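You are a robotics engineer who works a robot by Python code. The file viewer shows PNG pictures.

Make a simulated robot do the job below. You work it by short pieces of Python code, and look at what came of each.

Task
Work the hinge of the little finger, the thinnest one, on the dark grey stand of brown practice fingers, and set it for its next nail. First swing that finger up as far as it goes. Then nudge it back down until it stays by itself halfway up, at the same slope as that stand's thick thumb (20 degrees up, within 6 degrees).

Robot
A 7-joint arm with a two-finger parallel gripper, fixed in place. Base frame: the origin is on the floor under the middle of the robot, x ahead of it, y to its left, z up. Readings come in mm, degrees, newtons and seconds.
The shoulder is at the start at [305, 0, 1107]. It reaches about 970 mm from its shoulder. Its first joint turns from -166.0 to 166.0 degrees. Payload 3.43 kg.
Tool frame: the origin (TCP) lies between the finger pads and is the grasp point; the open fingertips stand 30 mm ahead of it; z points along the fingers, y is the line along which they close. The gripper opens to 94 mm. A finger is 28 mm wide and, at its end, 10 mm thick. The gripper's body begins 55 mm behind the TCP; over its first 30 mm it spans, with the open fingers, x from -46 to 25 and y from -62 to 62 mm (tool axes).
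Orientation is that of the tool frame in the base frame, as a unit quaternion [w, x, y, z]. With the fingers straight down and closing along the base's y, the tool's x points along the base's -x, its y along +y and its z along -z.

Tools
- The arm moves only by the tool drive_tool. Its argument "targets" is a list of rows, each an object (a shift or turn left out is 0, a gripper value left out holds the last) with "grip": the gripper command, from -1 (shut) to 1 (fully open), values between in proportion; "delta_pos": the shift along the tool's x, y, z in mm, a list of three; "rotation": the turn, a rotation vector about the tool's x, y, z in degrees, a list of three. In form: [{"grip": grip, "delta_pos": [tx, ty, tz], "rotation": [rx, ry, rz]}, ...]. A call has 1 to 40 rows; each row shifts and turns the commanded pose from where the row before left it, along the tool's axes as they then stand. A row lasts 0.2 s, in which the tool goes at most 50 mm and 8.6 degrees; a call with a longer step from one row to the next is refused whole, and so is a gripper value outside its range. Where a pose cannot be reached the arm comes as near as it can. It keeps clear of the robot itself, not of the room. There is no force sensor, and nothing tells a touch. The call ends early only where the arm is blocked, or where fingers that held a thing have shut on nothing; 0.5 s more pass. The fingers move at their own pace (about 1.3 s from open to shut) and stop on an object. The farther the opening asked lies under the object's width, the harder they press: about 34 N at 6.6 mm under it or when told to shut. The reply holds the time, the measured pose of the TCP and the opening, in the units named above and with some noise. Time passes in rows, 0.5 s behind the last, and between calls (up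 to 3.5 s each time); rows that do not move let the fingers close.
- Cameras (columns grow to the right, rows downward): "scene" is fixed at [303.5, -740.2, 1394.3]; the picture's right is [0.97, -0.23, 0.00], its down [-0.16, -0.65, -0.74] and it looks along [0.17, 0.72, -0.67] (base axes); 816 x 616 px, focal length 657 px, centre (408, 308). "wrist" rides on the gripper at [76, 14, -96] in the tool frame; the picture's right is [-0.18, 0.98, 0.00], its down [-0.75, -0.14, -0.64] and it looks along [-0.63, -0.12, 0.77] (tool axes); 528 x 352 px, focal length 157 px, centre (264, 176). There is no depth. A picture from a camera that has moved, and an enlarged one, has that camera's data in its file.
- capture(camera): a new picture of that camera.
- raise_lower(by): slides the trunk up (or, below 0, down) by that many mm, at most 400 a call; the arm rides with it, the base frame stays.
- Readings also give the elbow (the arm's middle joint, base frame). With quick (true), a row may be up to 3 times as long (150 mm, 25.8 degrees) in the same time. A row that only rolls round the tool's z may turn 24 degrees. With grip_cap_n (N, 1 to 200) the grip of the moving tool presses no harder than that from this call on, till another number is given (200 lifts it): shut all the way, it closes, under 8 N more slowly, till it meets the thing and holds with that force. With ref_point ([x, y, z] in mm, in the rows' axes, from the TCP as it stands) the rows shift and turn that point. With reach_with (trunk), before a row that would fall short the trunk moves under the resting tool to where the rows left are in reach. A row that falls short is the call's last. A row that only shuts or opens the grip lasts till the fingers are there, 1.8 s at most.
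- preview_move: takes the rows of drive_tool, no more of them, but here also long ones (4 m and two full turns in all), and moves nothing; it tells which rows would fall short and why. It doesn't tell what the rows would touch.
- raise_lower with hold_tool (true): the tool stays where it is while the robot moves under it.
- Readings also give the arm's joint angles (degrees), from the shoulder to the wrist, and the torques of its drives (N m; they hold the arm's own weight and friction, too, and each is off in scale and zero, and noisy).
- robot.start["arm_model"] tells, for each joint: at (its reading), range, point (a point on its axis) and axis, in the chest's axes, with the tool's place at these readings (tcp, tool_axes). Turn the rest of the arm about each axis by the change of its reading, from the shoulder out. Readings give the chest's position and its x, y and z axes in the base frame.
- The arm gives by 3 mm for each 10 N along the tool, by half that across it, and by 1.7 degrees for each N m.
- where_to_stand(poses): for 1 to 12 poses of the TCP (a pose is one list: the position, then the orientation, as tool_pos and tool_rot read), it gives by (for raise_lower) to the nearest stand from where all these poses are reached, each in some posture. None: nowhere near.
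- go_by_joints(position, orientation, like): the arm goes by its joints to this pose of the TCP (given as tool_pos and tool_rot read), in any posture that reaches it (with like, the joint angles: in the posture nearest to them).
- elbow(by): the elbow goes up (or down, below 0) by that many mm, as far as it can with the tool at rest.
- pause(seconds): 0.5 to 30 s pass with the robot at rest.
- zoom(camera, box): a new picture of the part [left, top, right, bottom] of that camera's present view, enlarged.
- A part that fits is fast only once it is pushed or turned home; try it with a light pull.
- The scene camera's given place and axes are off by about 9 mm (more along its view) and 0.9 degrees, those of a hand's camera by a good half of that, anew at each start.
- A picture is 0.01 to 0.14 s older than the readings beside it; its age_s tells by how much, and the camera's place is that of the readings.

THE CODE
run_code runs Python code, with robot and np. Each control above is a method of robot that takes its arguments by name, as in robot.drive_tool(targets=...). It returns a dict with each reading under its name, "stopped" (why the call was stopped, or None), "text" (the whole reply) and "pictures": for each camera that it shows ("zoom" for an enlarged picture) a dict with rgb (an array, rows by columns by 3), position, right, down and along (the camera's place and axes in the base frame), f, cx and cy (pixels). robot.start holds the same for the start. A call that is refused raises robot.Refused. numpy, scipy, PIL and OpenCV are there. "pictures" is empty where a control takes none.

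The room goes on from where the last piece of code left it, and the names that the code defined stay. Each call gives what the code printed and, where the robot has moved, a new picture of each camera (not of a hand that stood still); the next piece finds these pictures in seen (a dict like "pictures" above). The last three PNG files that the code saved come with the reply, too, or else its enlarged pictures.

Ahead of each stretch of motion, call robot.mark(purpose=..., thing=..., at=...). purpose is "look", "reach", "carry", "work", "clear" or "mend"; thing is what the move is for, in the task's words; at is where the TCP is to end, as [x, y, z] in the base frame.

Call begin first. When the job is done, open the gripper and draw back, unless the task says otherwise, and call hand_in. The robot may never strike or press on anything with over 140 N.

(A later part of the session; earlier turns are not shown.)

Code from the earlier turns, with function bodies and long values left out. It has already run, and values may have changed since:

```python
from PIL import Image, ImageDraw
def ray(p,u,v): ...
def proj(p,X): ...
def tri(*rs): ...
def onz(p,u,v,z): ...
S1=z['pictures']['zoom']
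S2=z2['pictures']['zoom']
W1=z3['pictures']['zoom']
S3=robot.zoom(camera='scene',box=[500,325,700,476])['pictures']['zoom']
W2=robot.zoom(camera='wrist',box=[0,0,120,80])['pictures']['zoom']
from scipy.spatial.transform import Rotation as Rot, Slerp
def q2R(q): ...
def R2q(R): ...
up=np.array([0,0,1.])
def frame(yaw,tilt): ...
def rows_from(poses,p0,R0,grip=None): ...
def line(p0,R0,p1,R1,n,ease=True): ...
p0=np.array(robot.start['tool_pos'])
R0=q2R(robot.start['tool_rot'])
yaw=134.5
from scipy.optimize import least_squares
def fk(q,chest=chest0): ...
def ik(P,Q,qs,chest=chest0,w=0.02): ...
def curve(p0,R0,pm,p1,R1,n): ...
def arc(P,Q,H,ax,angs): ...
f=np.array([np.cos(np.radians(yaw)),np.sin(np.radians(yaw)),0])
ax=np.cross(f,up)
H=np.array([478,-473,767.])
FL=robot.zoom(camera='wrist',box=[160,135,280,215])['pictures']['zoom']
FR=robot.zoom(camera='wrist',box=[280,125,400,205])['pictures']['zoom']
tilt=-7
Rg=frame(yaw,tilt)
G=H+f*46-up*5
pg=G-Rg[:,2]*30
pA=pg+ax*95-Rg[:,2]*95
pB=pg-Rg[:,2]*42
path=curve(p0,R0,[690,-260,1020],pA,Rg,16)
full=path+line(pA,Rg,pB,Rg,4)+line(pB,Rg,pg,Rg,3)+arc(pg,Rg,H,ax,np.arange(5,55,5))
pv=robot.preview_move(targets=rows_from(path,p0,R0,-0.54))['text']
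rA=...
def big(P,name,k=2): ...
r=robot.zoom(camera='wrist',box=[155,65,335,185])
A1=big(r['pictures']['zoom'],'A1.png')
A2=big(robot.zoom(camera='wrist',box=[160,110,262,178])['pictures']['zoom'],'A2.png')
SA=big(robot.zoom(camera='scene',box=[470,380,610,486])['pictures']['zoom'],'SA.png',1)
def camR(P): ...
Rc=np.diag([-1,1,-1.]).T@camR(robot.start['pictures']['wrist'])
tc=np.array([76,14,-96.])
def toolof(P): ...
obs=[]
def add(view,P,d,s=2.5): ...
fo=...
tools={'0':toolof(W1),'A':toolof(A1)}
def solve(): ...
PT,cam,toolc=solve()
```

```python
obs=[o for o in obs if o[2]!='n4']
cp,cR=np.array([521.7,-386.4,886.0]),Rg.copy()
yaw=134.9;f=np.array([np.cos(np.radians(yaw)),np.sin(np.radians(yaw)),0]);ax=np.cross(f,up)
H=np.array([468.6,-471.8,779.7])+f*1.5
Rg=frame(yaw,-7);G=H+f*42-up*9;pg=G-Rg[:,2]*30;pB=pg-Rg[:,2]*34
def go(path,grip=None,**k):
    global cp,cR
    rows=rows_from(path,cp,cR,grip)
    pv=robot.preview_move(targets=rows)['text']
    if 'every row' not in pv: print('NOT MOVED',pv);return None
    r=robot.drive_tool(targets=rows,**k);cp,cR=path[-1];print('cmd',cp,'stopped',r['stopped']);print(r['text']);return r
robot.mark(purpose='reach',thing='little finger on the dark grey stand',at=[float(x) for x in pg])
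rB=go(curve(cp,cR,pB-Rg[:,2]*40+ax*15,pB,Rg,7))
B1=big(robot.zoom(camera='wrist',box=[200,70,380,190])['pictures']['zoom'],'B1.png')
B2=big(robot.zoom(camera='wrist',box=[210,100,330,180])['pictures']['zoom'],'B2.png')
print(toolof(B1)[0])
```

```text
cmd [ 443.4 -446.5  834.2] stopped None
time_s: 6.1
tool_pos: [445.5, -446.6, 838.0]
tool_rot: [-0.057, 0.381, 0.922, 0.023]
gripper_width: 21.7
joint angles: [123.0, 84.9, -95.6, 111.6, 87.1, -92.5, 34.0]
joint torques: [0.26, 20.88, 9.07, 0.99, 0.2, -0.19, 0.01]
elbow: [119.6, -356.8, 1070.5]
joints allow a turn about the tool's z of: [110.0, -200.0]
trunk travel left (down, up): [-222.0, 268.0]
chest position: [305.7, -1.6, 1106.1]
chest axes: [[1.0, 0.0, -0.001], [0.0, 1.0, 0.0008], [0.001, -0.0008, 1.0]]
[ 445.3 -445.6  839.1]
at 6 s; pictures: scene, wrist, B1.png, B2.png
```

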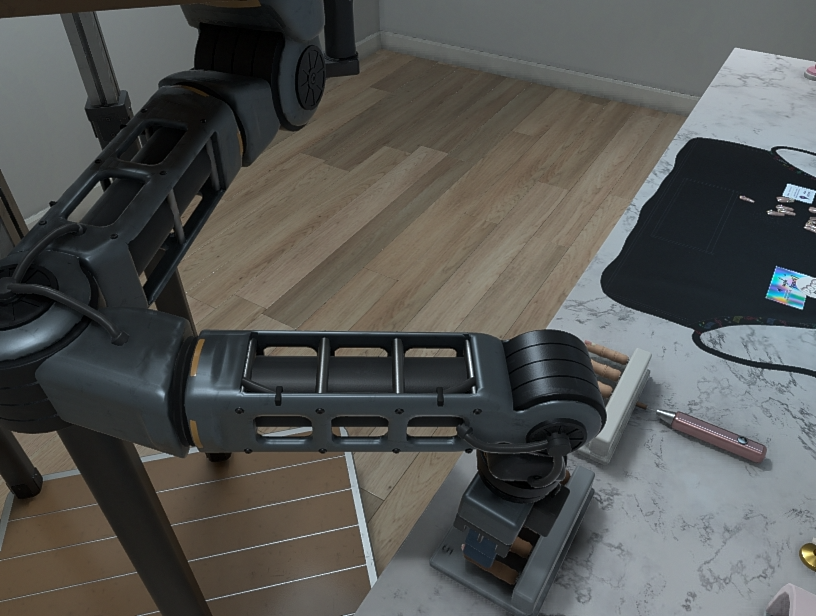

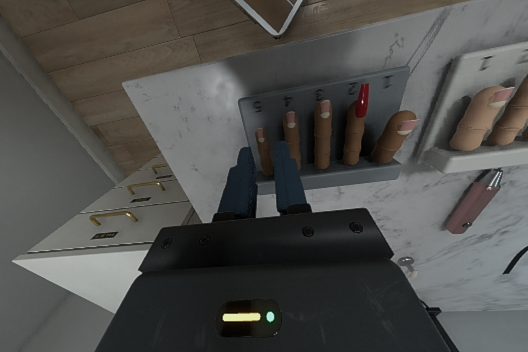

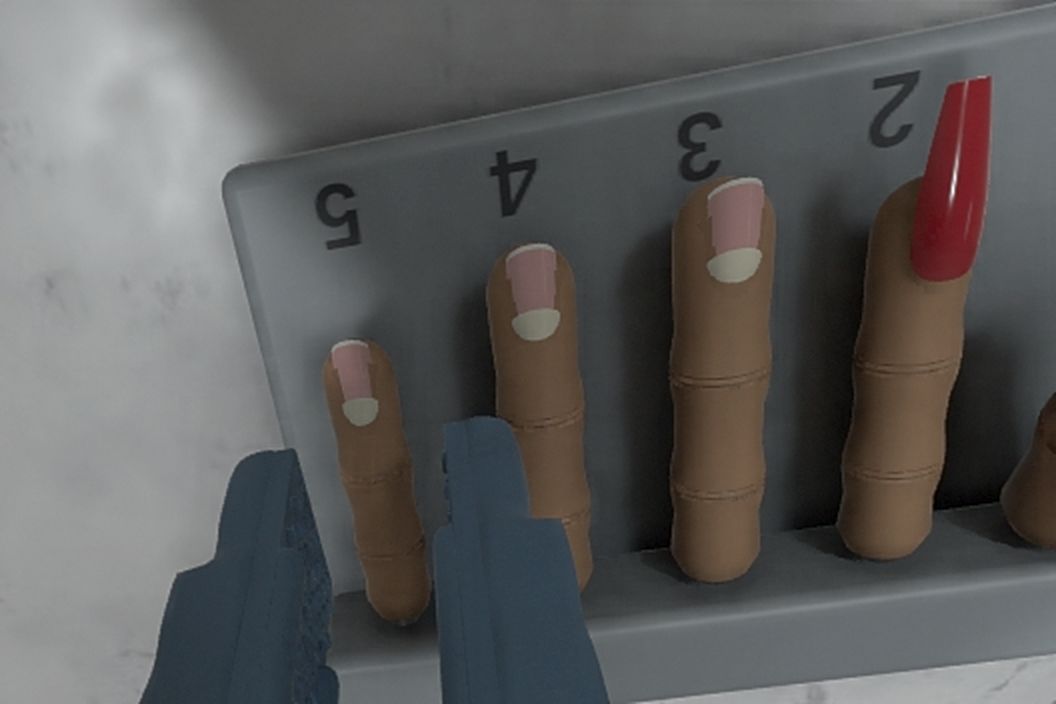

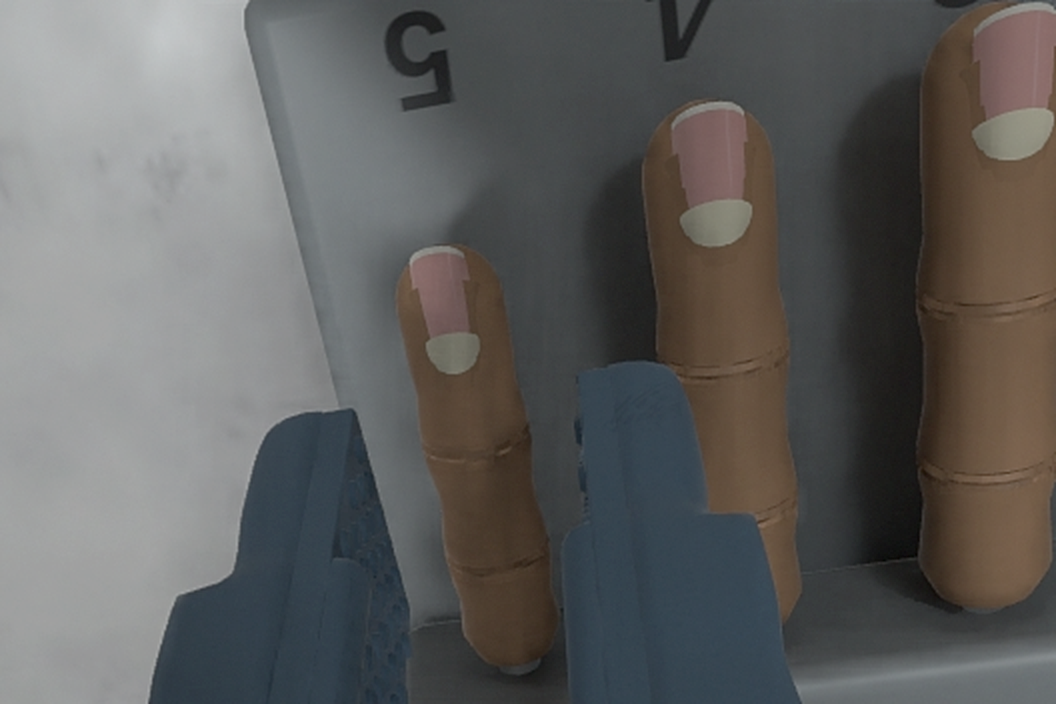

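```python
tools['B']=toolof(B1)
add('B',B1,dict(l3=(734,264),n3=(737,181),red=(970,78),d5=(338,215),d4=(514,183)),2.5)
add('B',B2,dict(l5=(453,352),n5=(436,250),l4=(716,222),n4=(707,106),p5=(520,670)),2.5)
add('A',A1,dict(n4=(310,252),d5=(199,232),d4=(327,205)),2.5)
add('s',S2,dict(n4=(245,37),d5=(117,245),d4=(203,95)),4)
fo+=[('B',B2,1,-1,21.7,0,356,409),('B',B2,1,1,21.7,0,579,372)]
PT,cam,toolc=solve()
pb,Rb=toolc('B');print('tool',pb, fk(np.array(rB['joint angles']),np.array(rB['chest position']))[0])
for n in ['n5','l5','p5','n4','l4','p4','d5']:print(n,Rb.T@(PT[n]-pb))
SB=big(robot.zoom(camera='scene',box=[420,500,574,616])['pictures']['zoom'],'SB.png',1)
for sx in (1,-1):print(proj(cam('s',SB),pb+Rb@np.array([sx*13.4,-19.8,30])))
```

```text
cost 20.548253302351867 n 167 scene [-0.1  5.7  1.2 -0.2 -0.6 -0.1] wrist [ 3.4  0.8  1.1  0.1 -0.5 -0.5] hw 13.439301755126676
[[ 0.1 -0.3  0.3  0.1  0.  -0. ]
 [-0.2 -0.4 -0.3 -0.  -0.  -0. ]
 [ 0.1  0.8 -0.1  0.   0.   0. ]]
d4 [ 436.4 -395.9  762.9] [0.8 1.  1.9]
d5 [ 414.  -418.3  762.2] [0.8 1.  1.9]
l1 [ 529.  -353.8  804.3] [0.9 0.9 1.5]
l3 [ 469.  -383.4  787.1] [0.8 0.9 1.5]
l4 [ 449.6 -408.8  786.9] [0.7 0.9 1.3]
l5 [ 434.3 -438.4  786. ] [0.7 1.  1.4]
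n1 [ 521.1 -345.7  808.1] [0.9 0.9 1.6]
n3 [ 460.8 -374.6  786.2] [0.8 0.9 1.6]
n4 [ 441.3 -400.1  785.1] [0.7 0.9 1.6]
n5 [ 426.  -429.8  785.1] [0.7 1.  1.5]
p2 [ 535.7 -405.7  781.3] [1.  1.  1.6]
p4 [ 491.1 -450.4  780.2] [0.9 1.  1.4]
p5 [ 468.7 -472.9  780.4] [0.8 1.1 1.4]
red [ 477.6 -346.4  786.8] [0.8 0.9 1.5]
w1 [ 582.2 -291.5  787.6] [1.1 1.2 1.5]
w2 [ 598.4 -260.8  785.5] [1.2 1.4 1.7]
w3 [ 616.9 -234.7  785.9] [1.2 1.4 1.8]
w4 [ 642.3 -215.2  785.1] [1.3 1.5 1.9]
w5 [ 672.4 -199.4  784.3] [1.5 1.6 2.1]
tool [ 445.5 -444.9  839. ] [ 443.6 -446.9  839.5]
n5 [17.6 -3.  56.5]
l5 [ 5.9 -3.3 54.1]
p5 [-43.2  -3.4  53.8]
n4 [27.7 28.8 57.7]
l4 [16.  28.5 54.5]
p4 [-43.1  28.3  54. ]
d5 [31.3 -3.4 81.2]
[225.3 269. ]
[358.1 353.5]
at 6 s; pictures: SB.png
```

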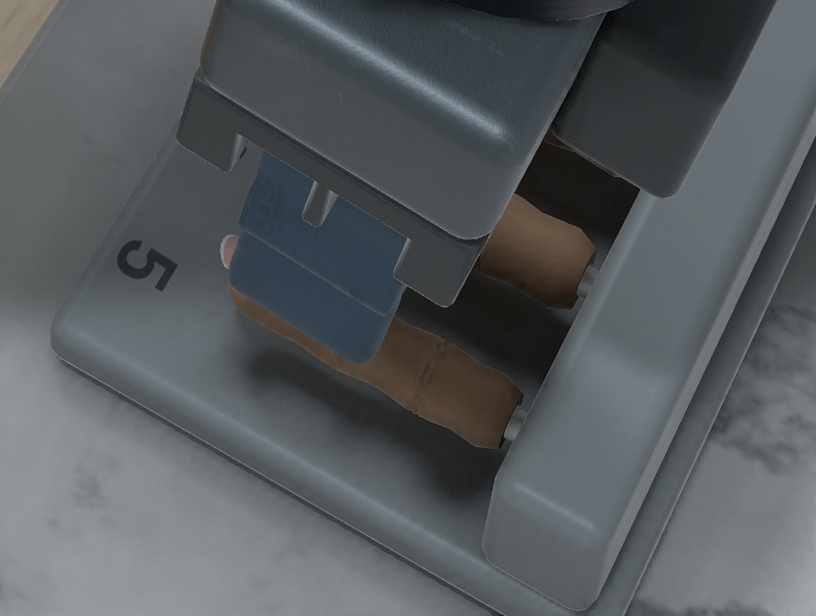

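```python
cp=pb.copy()   # rebase the commanded pose on the fitted one
H=np.array([468.6,-472.7,779.8])+f*1.5
G=H+f*43-up*8.5;pg=G-Rg[:,2]*30
d=Rg.T@(pg-cp);print(d)
path=[(cp+Rg@np.array([d[0]*a,d[1]*a,d[2]*b]),Rg) for a,b in [(0.6,0.12),(1,0.32),(1,0.55),(1,0.76),(1,0.92),(1,1)]]
robot.mark(purpose='reach',thing='little finger on the dark grey stand',at=[float(x) for x in pg])
rC=go(path)
C1=big(robot.zoom(camera='wrist',box=[190,95,370,215])['pictures']['zoom'],'C1.png')
SC=big(robot.zoom(camera='scene',box=[420,500,574,616])['pictures']['zoom'],'SC.png',1)
print(toolof(C1)[0])
```

```text
[ 0.1 -3.2 38.2]
cmd [ 439.8 -443.8  801.1] stopped None
time_s: 7.6
tool_pos: [439.2, -443.7, 799.5]
tool_rot: [-0.057, 0.381, 0.922, 0.023]
gripper_width: 21.7
joint angles: [122.8, 87.3, -103.0, 111.1, 86.7, -84.7, 33.7]
joint torques: [0.27, 20.81, 8.76, 0.89, 0.12, -0.05, 0.01]
elbow: [118.2, -359.3, 1079.1]
joints allow a turn about the tool's z of: [50.0, -200.0]
trunk travel left (down, up): [-222.0, 268.0]
chest position: [306.5, -1.2, 1105.2]
chest axes: [[1.0, 0.0, -0.001], [0.0, 1.0, 0.0009], [0.001, -0.0009, 1.0]]
[ 440.3 -443.5  800.5]
at 8 s; pictures: scene, wrist, C1.png, SC.png
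```

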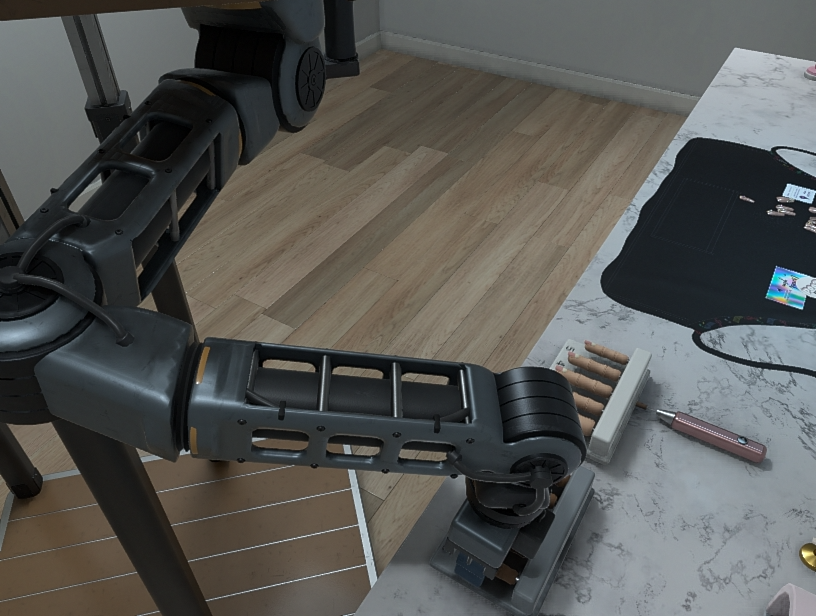

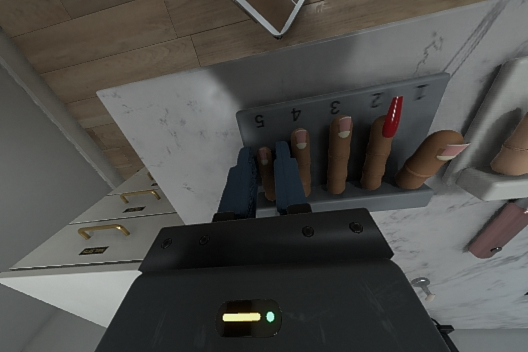

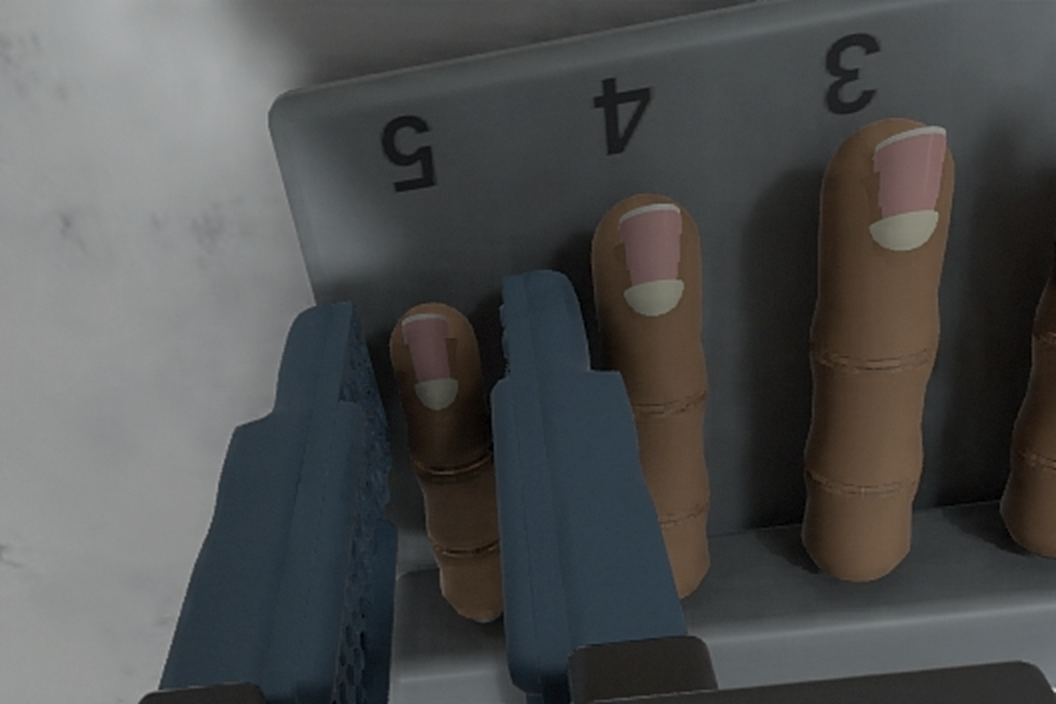

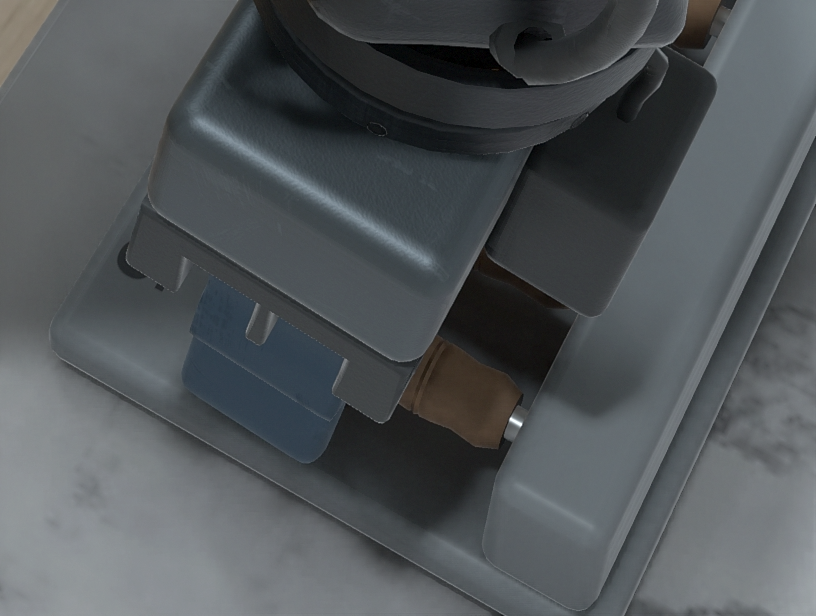

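```python
tools['C']=toolof(C1)
add('C',C1,dict(l3=(904,230),n3=(913,130),d5=(409,153),d4=(623,116),l5=(436,393),n5=(424,317),l4=(654,297),n4=(650,207)),2.5)
PT,cam,toolc=solve()
pc,Rc_=toolc('C');print('tool',pc)
for n in ['n5','l5','p5','l4']:print(n,Rc_.T@(PT[n]-pc))
robot.mark(purpose='reach',thing='little finger on the dark grey stand',at=[float(x) for x in pg])
r=robot.drive_tool(targets=[dict(grip=-1)],grip_cap_n=5);print(r['text'])
def looks(tag):
    W=big(robot.zoom(camera='wrist',box=[190,95,370,215])['pictures']['zoom'],tag+'w.png')
    S=big(robot.zoom(camera='scene',box=[420,500,574,616])['pictures']['zoom'],tag+'s.png',1)
    print('tool by camera',toolof(W)[0]);return W,S
D1,SD=looks('D')
```

```text
cost 22.962642286489945 n 189 scene [-0.1  5.7  0.5 -0.2 -0.5 -0.2] wrist [ 3.7  0.7  1.2 -0.  -0.4 -0.5] hw 13.453838617660816
[[ 0.  -0.3  0.3  0.2  0.  -0. ]
 [ 0.1 -0.7 -0.3 -0.  -0.  -0. ]
 [ 0.6  0.4 -0.2 -0.   0.   0. ]
 [-1.   0.5  0.2  0.   0.  -0. ]]
d4 [ 437.  -396.1  763. ] [0.8 0.7 2. ]
d5 [ 414.6 -418.6  762. ] [0.8 0.8 1.8]
l1 [ 529.4 -354.1  804.1] [0.9 0.8 1.5]
l3 [ 469.5 -383.9  787. ] [0.8 0.7 1.3]
l4 [ 450.  -409.2  786.7] [0.7 0.7 1.2]
l5 [ 434.8 -438.8  785.9] [0.7 0.8 1.3]
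n1 [ 521.5 -346.   808. ] [0.9 0.8 1.5]
n3 [ 461.3 -375.1  785.9] [0.8 0.7 1.4]
n4 [ 441.8 -400.6  785.2] [0.8 0.7 1.5]
n5 [ 426.6 -430.2  785.1] [0.7 0.8 1.3]
p2 [ 536.1 -406.1  781.3] [1.  0.9 1.5]
p4 [ 491.5 -450.7  780.2] [0.9 0.8 1.4]
p5 [ 469.2 -473.3  780.4] [0.8 0.9 1.3]
red [ 478.  -346.8  786.7] [0.8 0.8 1.4]
w1 [ 582.6 -291.8  787.5] [1.  1.2 1.5]
w2 [ 598.8 -261.1  785.3] [1.2 1.3 1.7]
w3 [ 617.4 -234.9  785.7] [1.2 1.4 1.8]
w4 [ 642.7 -215.4  785. ] [1.3 1.5 1.9]
w5 [ 672.9 -199.6  784.2] [1.4 1.6 2.1]
tool [ 439.3 -443.1  800.7]
n5 [16.1  0.1 17.7]
l5 [ 4.4 -0.1 15.5]
p5 [-44.7  -0.3  15. ]
l4 [14.5 31.6 15.9]
time_s: 9.0
tool_pos: [438.8, -444.0, 799.5]
tool_rot: [-0.059, 0.381, 0.922, 0.024]
gripper_width: 13.1
joint angles: [122.8, 87.3, -103.0, 111.0, 86.8, -84.8, 33.5]
joint torques: [0.46, 21.09, 8.87, -0.04, -0.13, -0.3, -0.03]
elbow: [118.2, -359.3, 1079.1]
joints allow a turn about the tool's z of: [50.0, -200.0]
trunk travel left (down, up): [-222.0, 268.0]
chest position: [306.5, -1.1, 1105.2]
chest axes: [[1.0, 0.0, -0.001], [0.0, 1.0, 0.0008], [0.001, -0.0008, 1.0]]
tool by camera [ 439.5 -443.3  800.6]
at 9 s; pictures: scene, wrist, Dw.png, Ds.png
```

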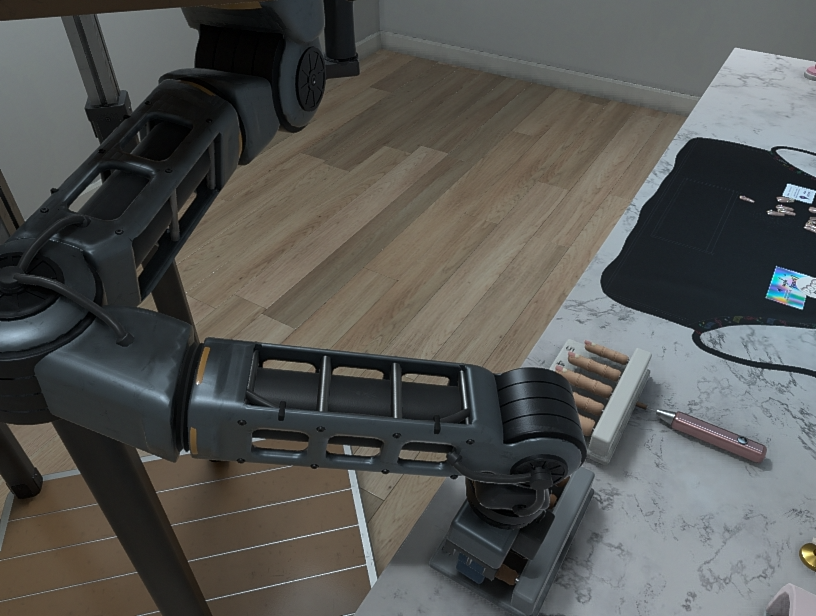

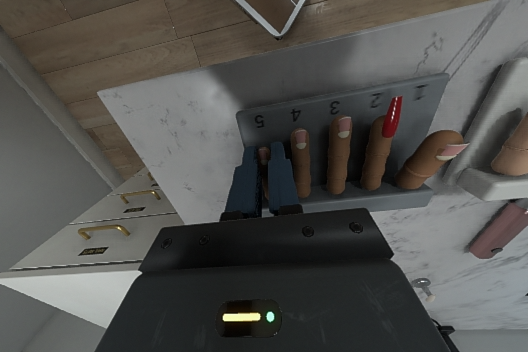

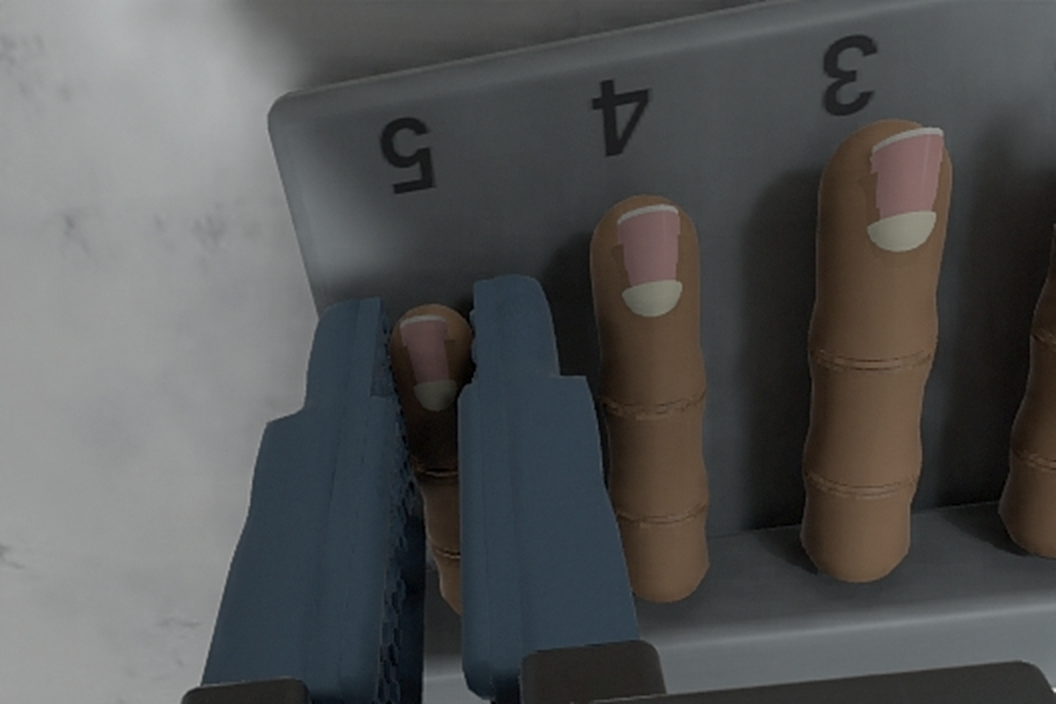

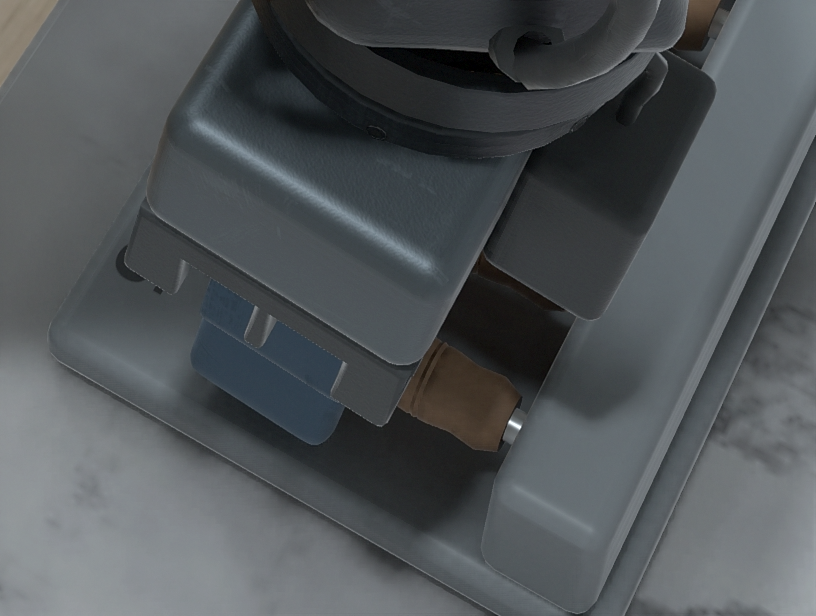

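```python
H=cp+cR@np.array([-43.3,0,15.8]);P0,Q0=cp.copy(),cR.copy();print(H)
robot.mark(purpose='work',thing='little finger: swing it up as far as it goes',at=[float(x) for x in arc(P0,Q0,H,ax,[42])[0][0]])
r=go(arc(P0,Q0,H,ax,[1.5,4,7,10.5,14,17.5,21,24.5,27.5,30,32]))
E1,SE=looks('E')
```

```text
[ 468.7 -472.8  780.1]
cmd [ 452.  -456.1  819.6] stopped None
time_s: 11.7
tool_pos: [449.8, -456.8, 818.3]
tool_rot: [-0.311, 0.361, 0.87, 0.127]
gripper_width: 13.2
joint angles: [104.3, 92.5, -112.2, 86.2, 110.4, -103.8, 24.5]
joint torques: [-0.66, 25.1, 8.17, -0.65, 0.63, -0.83, -0.02]
elbow: [241.3, -397.9, 1111.6]
joints allow a turn about the tool's z of: [160.0, -200.0]
trunk travel left (down, up): [-222.0, 268.0]
chest position: [307.3, -1.9, 1107.6]
chest axes: [[1.0, 0.0, -0.0011], [0.0, 1.0, 0.0011], [0.0011, -0.0011, 1.0]]
tool by camera [ 450.1 -455.4  820.4]
at 12 s; pictures: scene, wrist, Ew.png, Es.png
```

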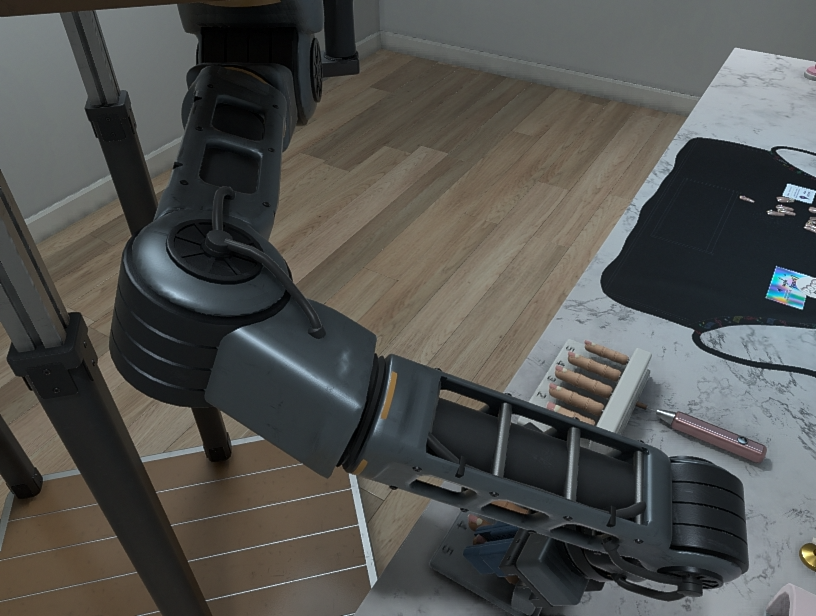

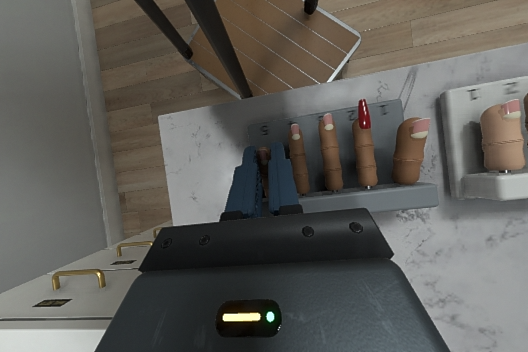

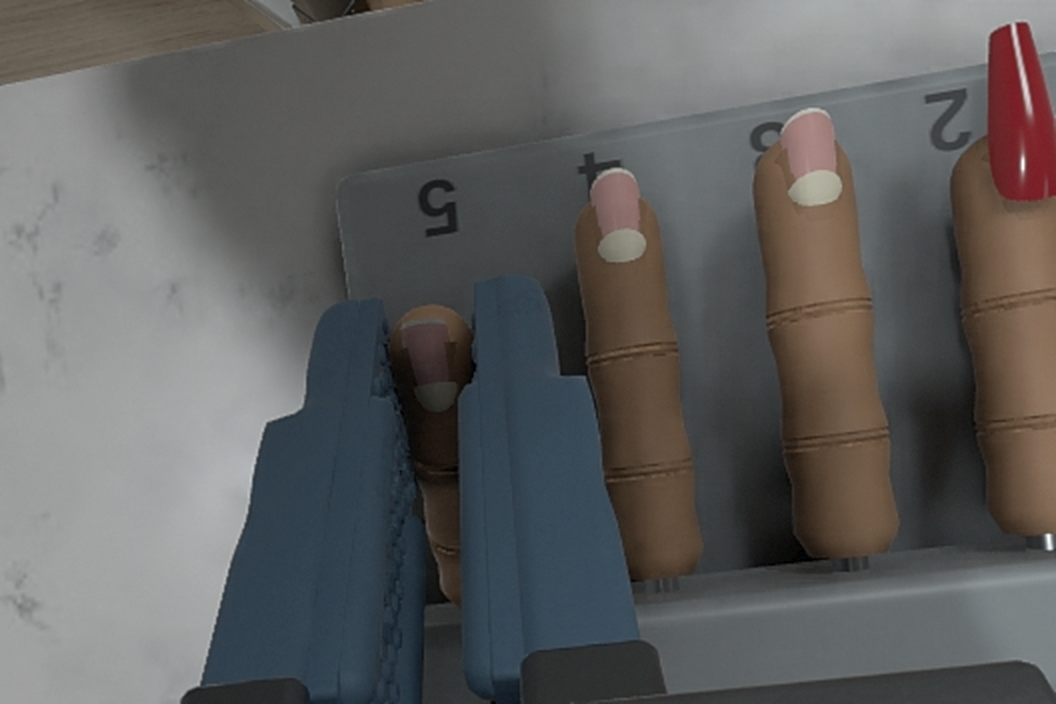

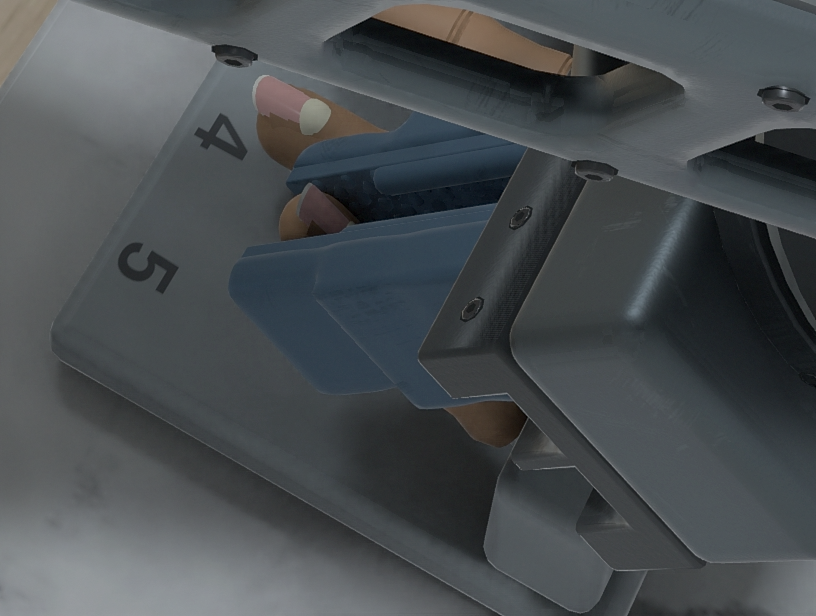

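```python
r=go(arc(P0,Q0,H,ax,[34,36,38,39.5,41,42]))
F1,SF=looks('F')
import cv2
def shift(Pa,Pb,box,m=25):
    l,t,rr,b=box
    g=lambda P:cv2.GaussianBlur(cv2.cvtColor(P['rgb'],cv2.COLOR_RGB2GRAY).astype(np.float32),(0,0),1)
    A,B=g(Pa),g(Pb);l0,t0=max(l-m,0),max(t-m,0)
    M=cv2.matchTemplate(B[t0:b+m,l0:rr+m],A[t:b,l:rr],cv2.TM_CCOEFF_NORMED);_,v,_,loc=cv2.minMaxLoc(M)
    return (loc[0]+l0-l,loc[1]+t0-t,round(v,2))
print('digit5',shift(SC,SF,(45,310,90,370)),shift(SE,SF,(110,230,185,300)),'nail in grip',shift(E1,F1,(398,305,458,415)))
```

```text
cmd [ 457.1 -461.2  823.2] stopped None
time_s: 13.4
tool_pos: [457.1, -462.6, 822.0]
tool_rot: [-0.383, 0.349, 0.84, 0.159]
gripper_width: 13.2
joint angles: [97.0, 95.3, -120.5, 77.3, 119.4, -108.0, 19.1]
joint torques: [-0.46, 26.31, 6.96, -2.6, 0.26, -1.18, 0.04]
elbow: [291.6, -406.0, 1120.1]
joints allow a turn about the tool's z of: [160.0, -190.0]
trunk travel left (down, up): [-222.0, 268.0]
chest position: [306.6, -0.7, 1102.3]
chest axes: [[1.0, 0.0, -0.0012], [0.0, 1.0, 0.001], [0.0012, -0.001, 1.0]]
tool by camera [ 456.8 -462.3  824.1]
digit5 (10, 11, 0.39) (9, 7, 0.99) nail in grip (0, -5, 0.98)
at 13 s; pictures: scene, wrist, Fw.png, Fs.png
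```

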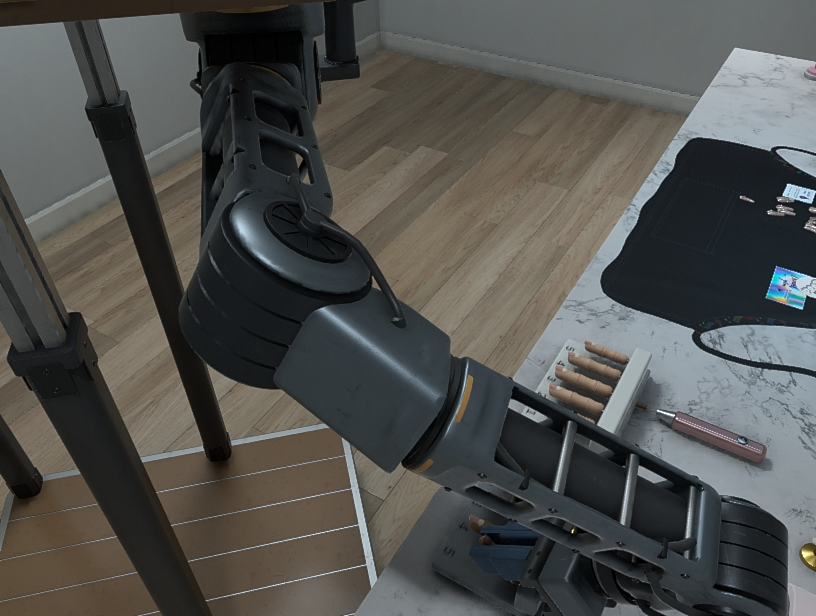

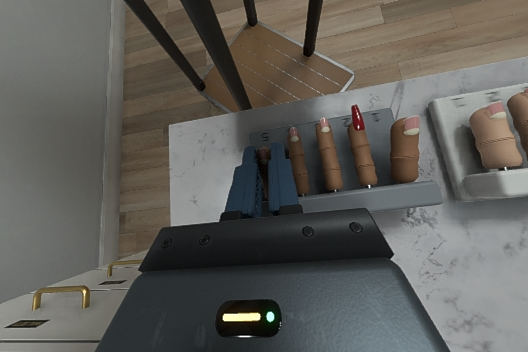

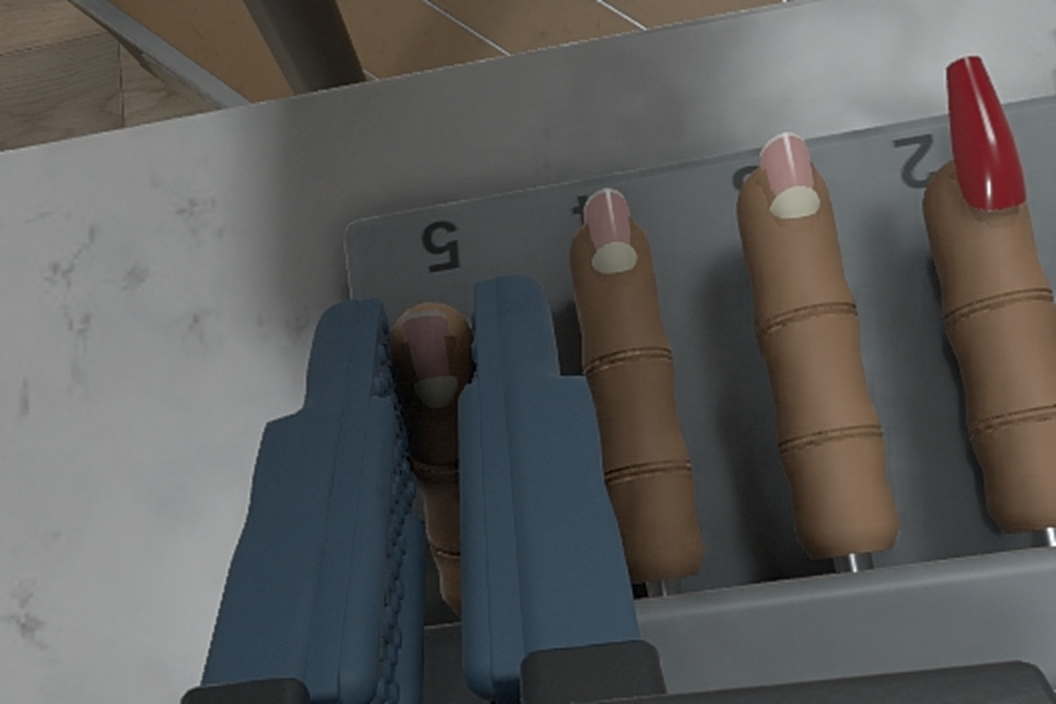

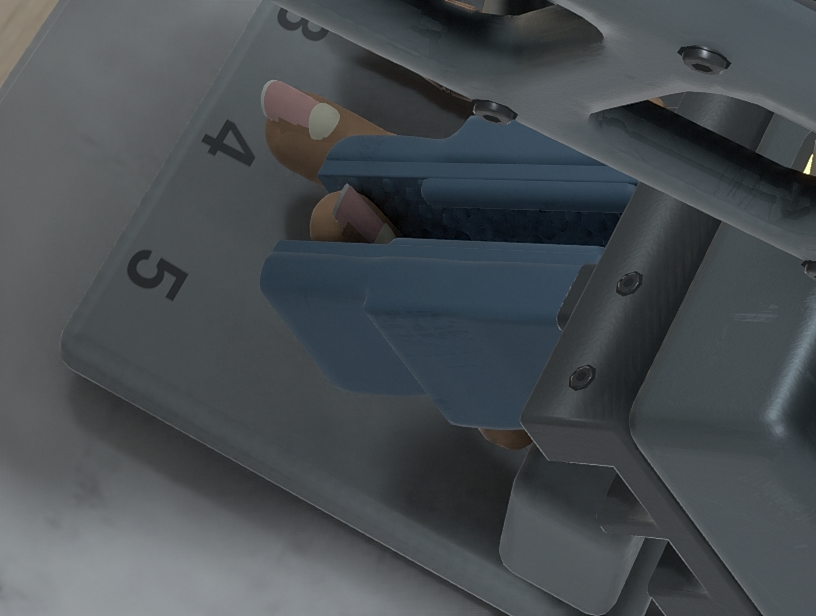

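```python
Hs=PT['p5']+f*0.7-up*0.4
def fitstate(items,label):
    # items: (view 'w'/'s', picture, {name:(u,v)})
    def res(x):
        Rs=Rot.from_rotvec(np.radians(ax*x[3]+f*x[4]+up*x[5])).as_matrix();t=ax*x[0]+f*x[1]+up*x[2]
        Rf=Rot.from_rotvec(ax*np.radians(x[6])).as_matrix();r=[x[7:10]/1.0,x[10:13]/0.2,x[:6]/20]
        for v,P,d in items:
            Q=cam(v,P)
            if v=='w':
                Rr=Rot.from_rotvec(np.radians(x[10:13])).as_matrix()
                Q.update(position=Q['position']+x[7:10],right=Rr@Q['right'],down=Rr@Q['down'],along=Rr@Q['along'])
            for n,uv in d.items():
                X=PT[n]-Hs
                if n in('n5','l5'):X=Rf@X
                r.append((proj(Q,Hs+t+Rs@X)-uv)/1.5)
        return np.concatenate(r)
    x0=np.zeros(13);x0[6]=30;s=least_squares(res,x0);sd=np.sqrt(np.diag(np.linalg.inv(s.jac.T@s.jac)))
    print(label,'stand shift(ax,f,up)',s.x[:3],'rot',s.x[3:6],sd[3:6],'finger %.1f +- %.1f'%(s.x[6],sd[6]),'cost %.1f'%s.cost)
fitstate([('w',E1,dict(n5=(424,321),l5=(436,395),l4=(622,245),n4=(613,171),l3=(815,187),n3=(806,112),d5=(438,208),red=(1009,24))),
          ('s',SE,dict(n5=(303,192),l4=(315,117),n4=(256,87),d5=(147,268),d4=(222,138)))],'E')
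fitstate([('w',F1,dict(n5=(424,314),l5=(436,391),l4=(614,257),n4=(604,191),l3=(795,202),n3=(783,135),d5=(440,247),red=(964,58))),
          ('s',SF,dict(n5=(339,194),l4=(324,121),n4=(265,92),d5=(156,275),d4=(230,143)))],'F')
for P in (D1,E1,F1):
    p,R=toolof(P);print(np.degrees(Rot.from_matrix(R@Q0.T).as_rotvec())@np.column_stack([ax,f,up]),(p+R@np.array([-43.3,0,15.8])-H)@np.column_stack([ax,f,up]))
Z=big(robot.zoom(camera='scene',box=[410,520,540,616])['pictures']['zoom'],'Z.png',1)
Z2=big(robot.zoom(camera='scene',box=[616,466,816,616])['pictures']['zoom'],'Z2.png',1)
Z3=big(robot.zoom(camera='wrist',box=[280,95,460,215])['pictures']['zoom'],'Z3.png',2)
```

```text
E stand shift(ax,f,up) [-0.  -0.6  0.5] rot [-0.2  0.2  0.5] [0.3 0.3 0.2] finger 35.0 +- 0.6 cost 23.1
F stand shift(ax,f,up) [-0.1 -3.5  2.6] rot [0.3 0.6 1.5] [0.3 0.3 0.2] finger 40.2 +- 0.6 cost 28.0
[ 0.2 -0.   0.2] [ 0.3  0.6 -0.6]
[32.2  0.3  0.1] [-1.1  1.9  0.7]
[41.8  0.  -0. ] [-1.1 -0.8  1. ]
at 13 s; pictures: Z.png, Z2.png, Z3.png
```

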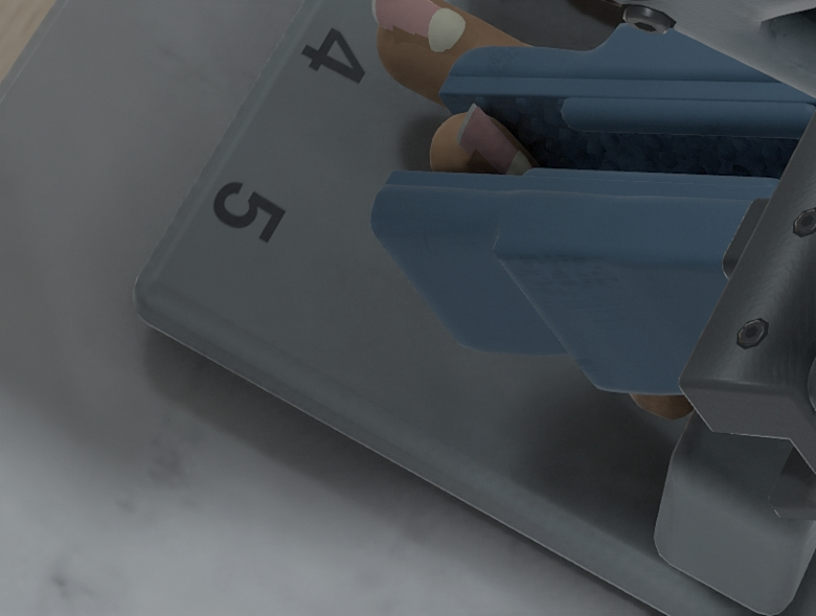

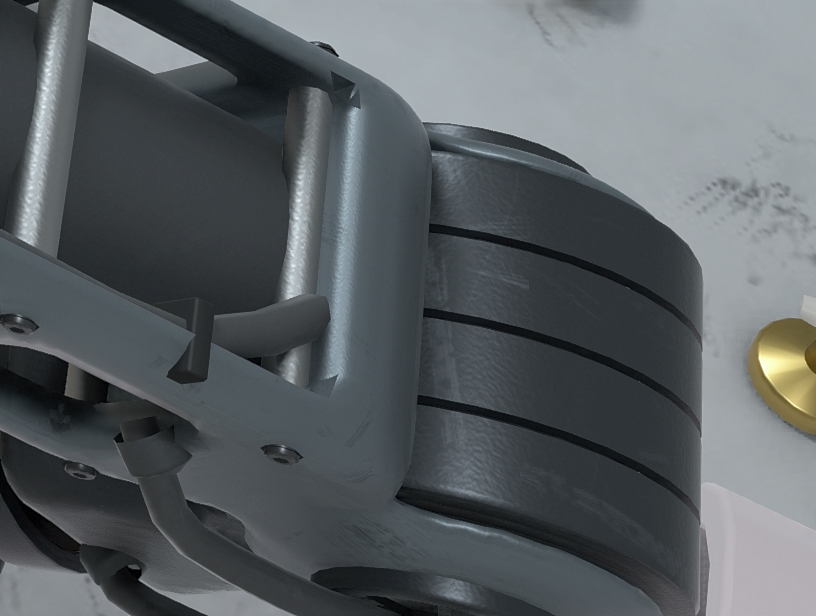

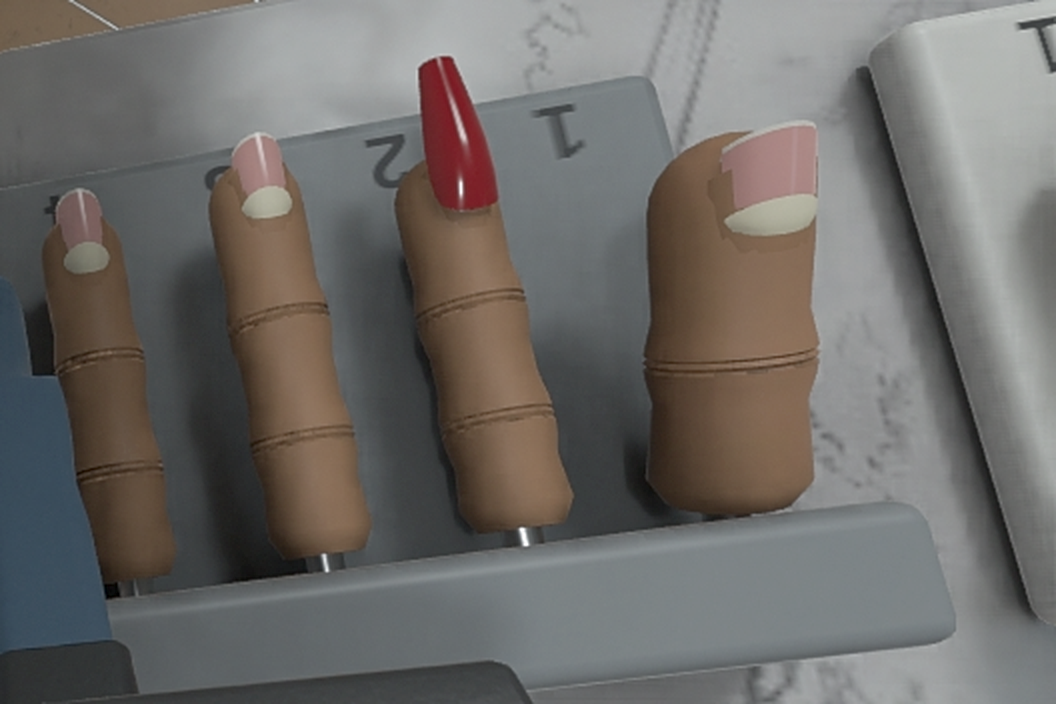

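```python
robot.mark(purpose='work',thing='little finger: nudge it back down to halfway',at=[float(x) for x in arc(P0,Q0,H,ax,[20])[0][0]])
r=go(arc(P0,Q0,H,ax,[40.5,38.5,36,33,30,27,24.5,22.5,21,20]))
G1,SG=looks('G')
```

```text
cmd [ 446.6 -450.6  813.9] stopped None
time_s: 15.6
tool_pos: [444.5, -450.4, 813.5]
tool_rot: [-0.216, 0.373, 0.898, 0.089]
gripper_width: 13.2
joint angles: [108.5, 99.1, -116.0, 96.4, 109.6, -87.4, 26.0]
joint torques: [-0.62, 23.28, 7.7, -2.1, -0.19, -0.42, 0.0]
elbow: [209.0, -390.5, 1153.7]
joints allow a turn about the tool's z of: [150.0, -200.0]
trunk travel left (down, up): [-222.0, 268.0]
chest position: [306.1, -0.9, 1106.5]
chest axes: [[1.0, 0.0, -0.001], [0.0, 1.0, 0.0008], [0.001, -0.0008, 1.0]]
tool by camera [ 445.9 -451.5  814.4]
at 16 s; pictures: scene, wrist, Gw.png, Gs.png
```

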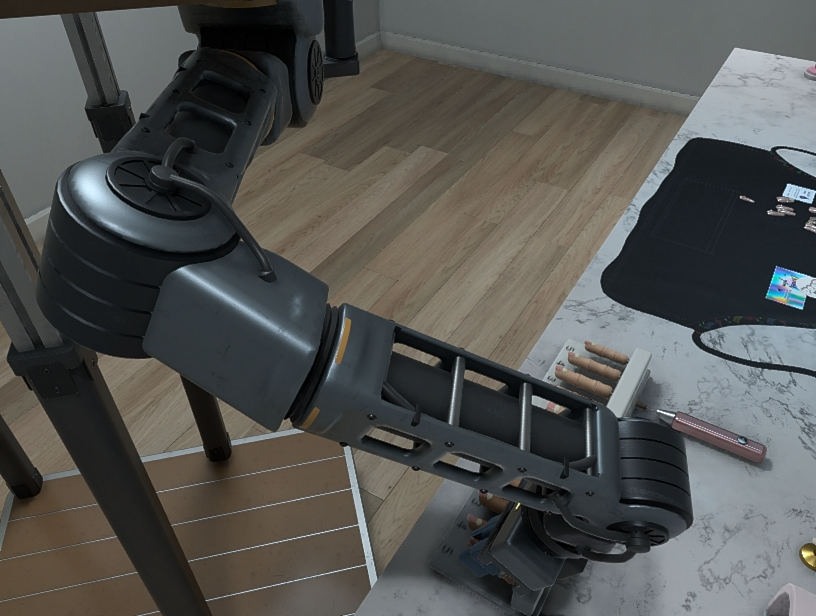

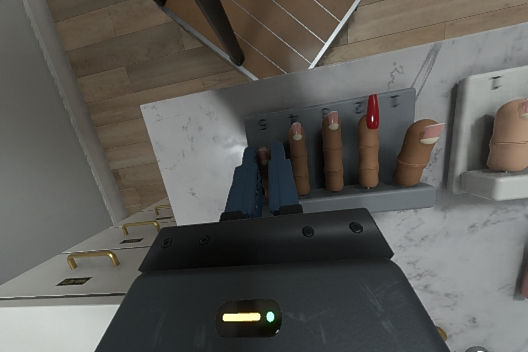

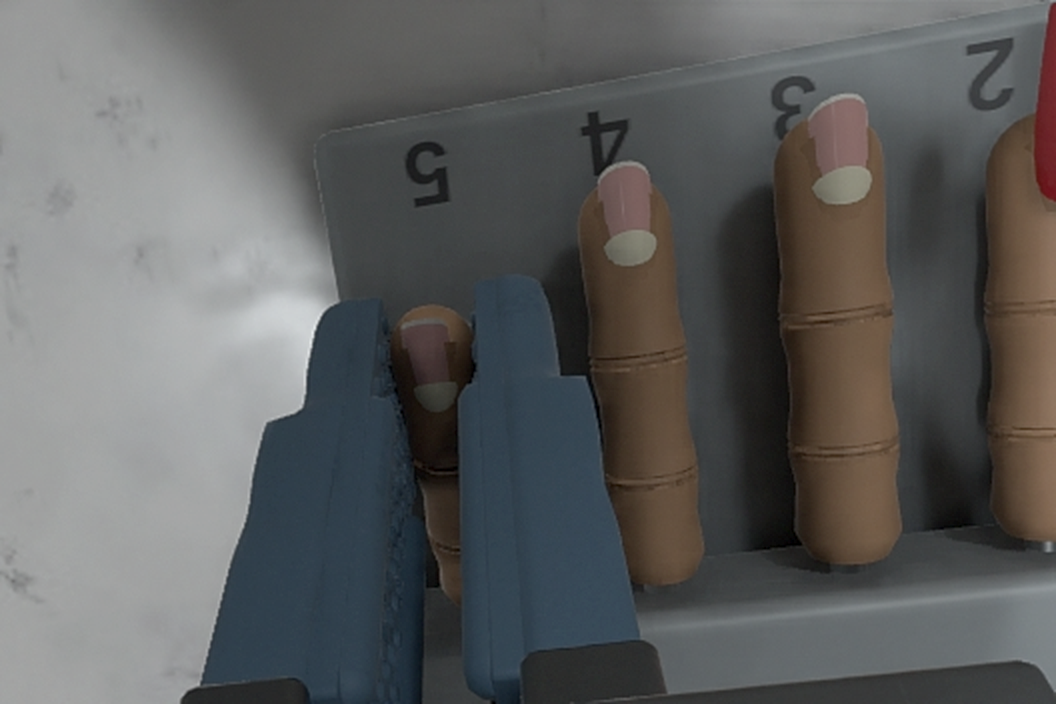

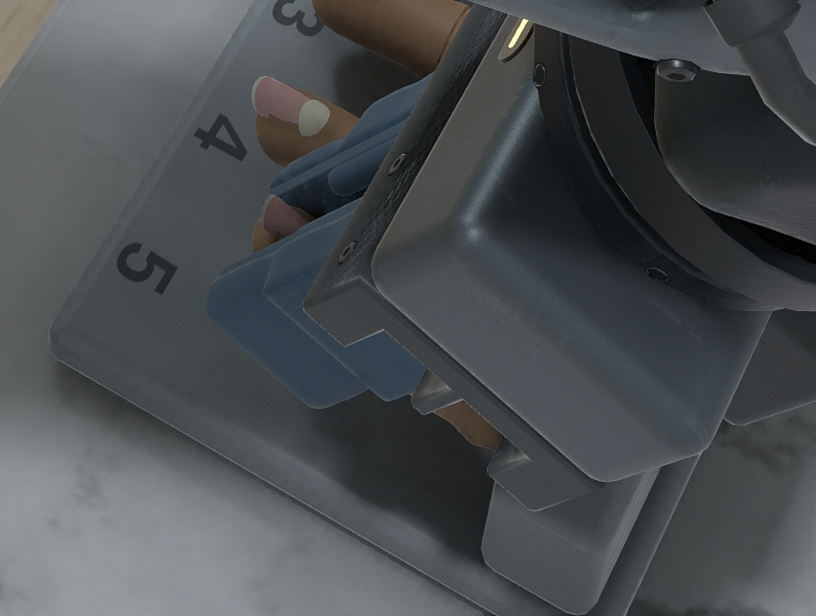

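```python
fitstate([('w',G1,dict(n5=(424,322),l5=(436,396),l4=(630,247),n4=(621,164),l3=(842,185),n3=(837,97),d5=(428,174))),
          ('s',SG,dict(n5=(266,205),l4=(314,118),n4=(255,88),d5=(146,269),d4=(221,139)))],'G')
fitstate([('w',C1,dict(l3=(904,230),n3=(913,130),d5=(409,153),d4=(623,116),l5=(436,393),n5=(424,317),l4=(654,297),n4=(650,207))),
          ('s',S2,dict(l5=(276,258),l4=(311,69),n5=(207,222),n4=(245,37),d5=(117,245),d4=(203,95)))],'C (flat)')
p,R=toolof(G1);print(np.degrees(Rot.from_matrix(R@Q0.T).as_rotvec())@np.column_stack([ax,f,up]))
```

```text
G stand shift(ax,f,up) [-0.2 -0.4 -0.2] rot [-0.3 -0.1  0.4] [0.3 0.3 0.3] finger 23.3 +- 0.5 cost 15.3
C (flat) stand shift(ax,f,up) [ 0.1 -0.1  0.4] rot [-0.5 -0.1  0.1] [0.3 0.4 0.2] finger 0.1 +- 0.4 cost 12.7
[19.9  0.1 -0. ]
at 16 s; pictures: none, as the robot has not moved
```

```python
robot.mark(purpose='work',thing='little finger: nudge it back down to halfway',at=[float(x) for x in arc(P0,Q0,H,ax,[17.5])[0][0]])
r=go(arc(P0,Q0,H,ax,[18.6,17.5]))
pOut=cp-cR[:,2]*70+up*50+ax*70
robot.mark(purpose='clear',thing='little finger',at=[float(x) for x in pOut])
r=robot.drive_tool(targets=[dict(grip=-0.54)]);print(r['text'])
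I1,SI=looks('I')
```

```text
cmd [ 445.6 -449.6  812.5] stopped None
time_s: 16.2
tool_pos: [444.0, -450.1, 812.9]
tool_rot: [-0.199, 0.374, 0.902, 0.081]
gripper_width: 13.1
joint angles: [109.7, 99.2, -115.6, 98.2, 108.2, -85.4, 26.8]
joint torques: [-0.22, 23.19, 7.95, -1.38, 0.4, -0.33, -0.04]
elbow: [202.4, -389.4, 1154.4]
joints allow a turn about the tool's z of: [150.0, -200.0]
trunk travel left (down, up): [-222.0, 268.0]
chest position: [306.1, -1.2, 1106.4]
chest axes: [[1.0, 0.0, -0.001], [0.0, 1.0, 0.001], [0.001, -0.001, 1.0]]
time_s: 17.0
tool_pos: [443.2, -451.0, 811.8]
tool_rot: [-0.199, 0.374, 0.902, 0.081]
gripper_width: 22.0
joint angles: [109.7, 99.2, -115.6, 98.2, 108.2, -85.4, 26.8]
joint torques: [-0.36, 22.8, 7.9, -1.56, 0.29, -0.46, -0.01]
elbow: [203.4, -387.7, 1153.1]
joints allow a turn about the tool's z of: [150.0, -200.0]
trunk travel left (down, up): [-222.0, 268.0]
chest position: [306.2, -1.2, 1106.4]
chest axes: [[1.0, 0.0, -0.0011], [0.0, 1.0, 0.001], [0.0011, -0.001, 1.0]]
tool by camera [ 445.2 -450.   813. ]
at 17 s; pictures: scene, wrist, Iw.png, Is.png
```

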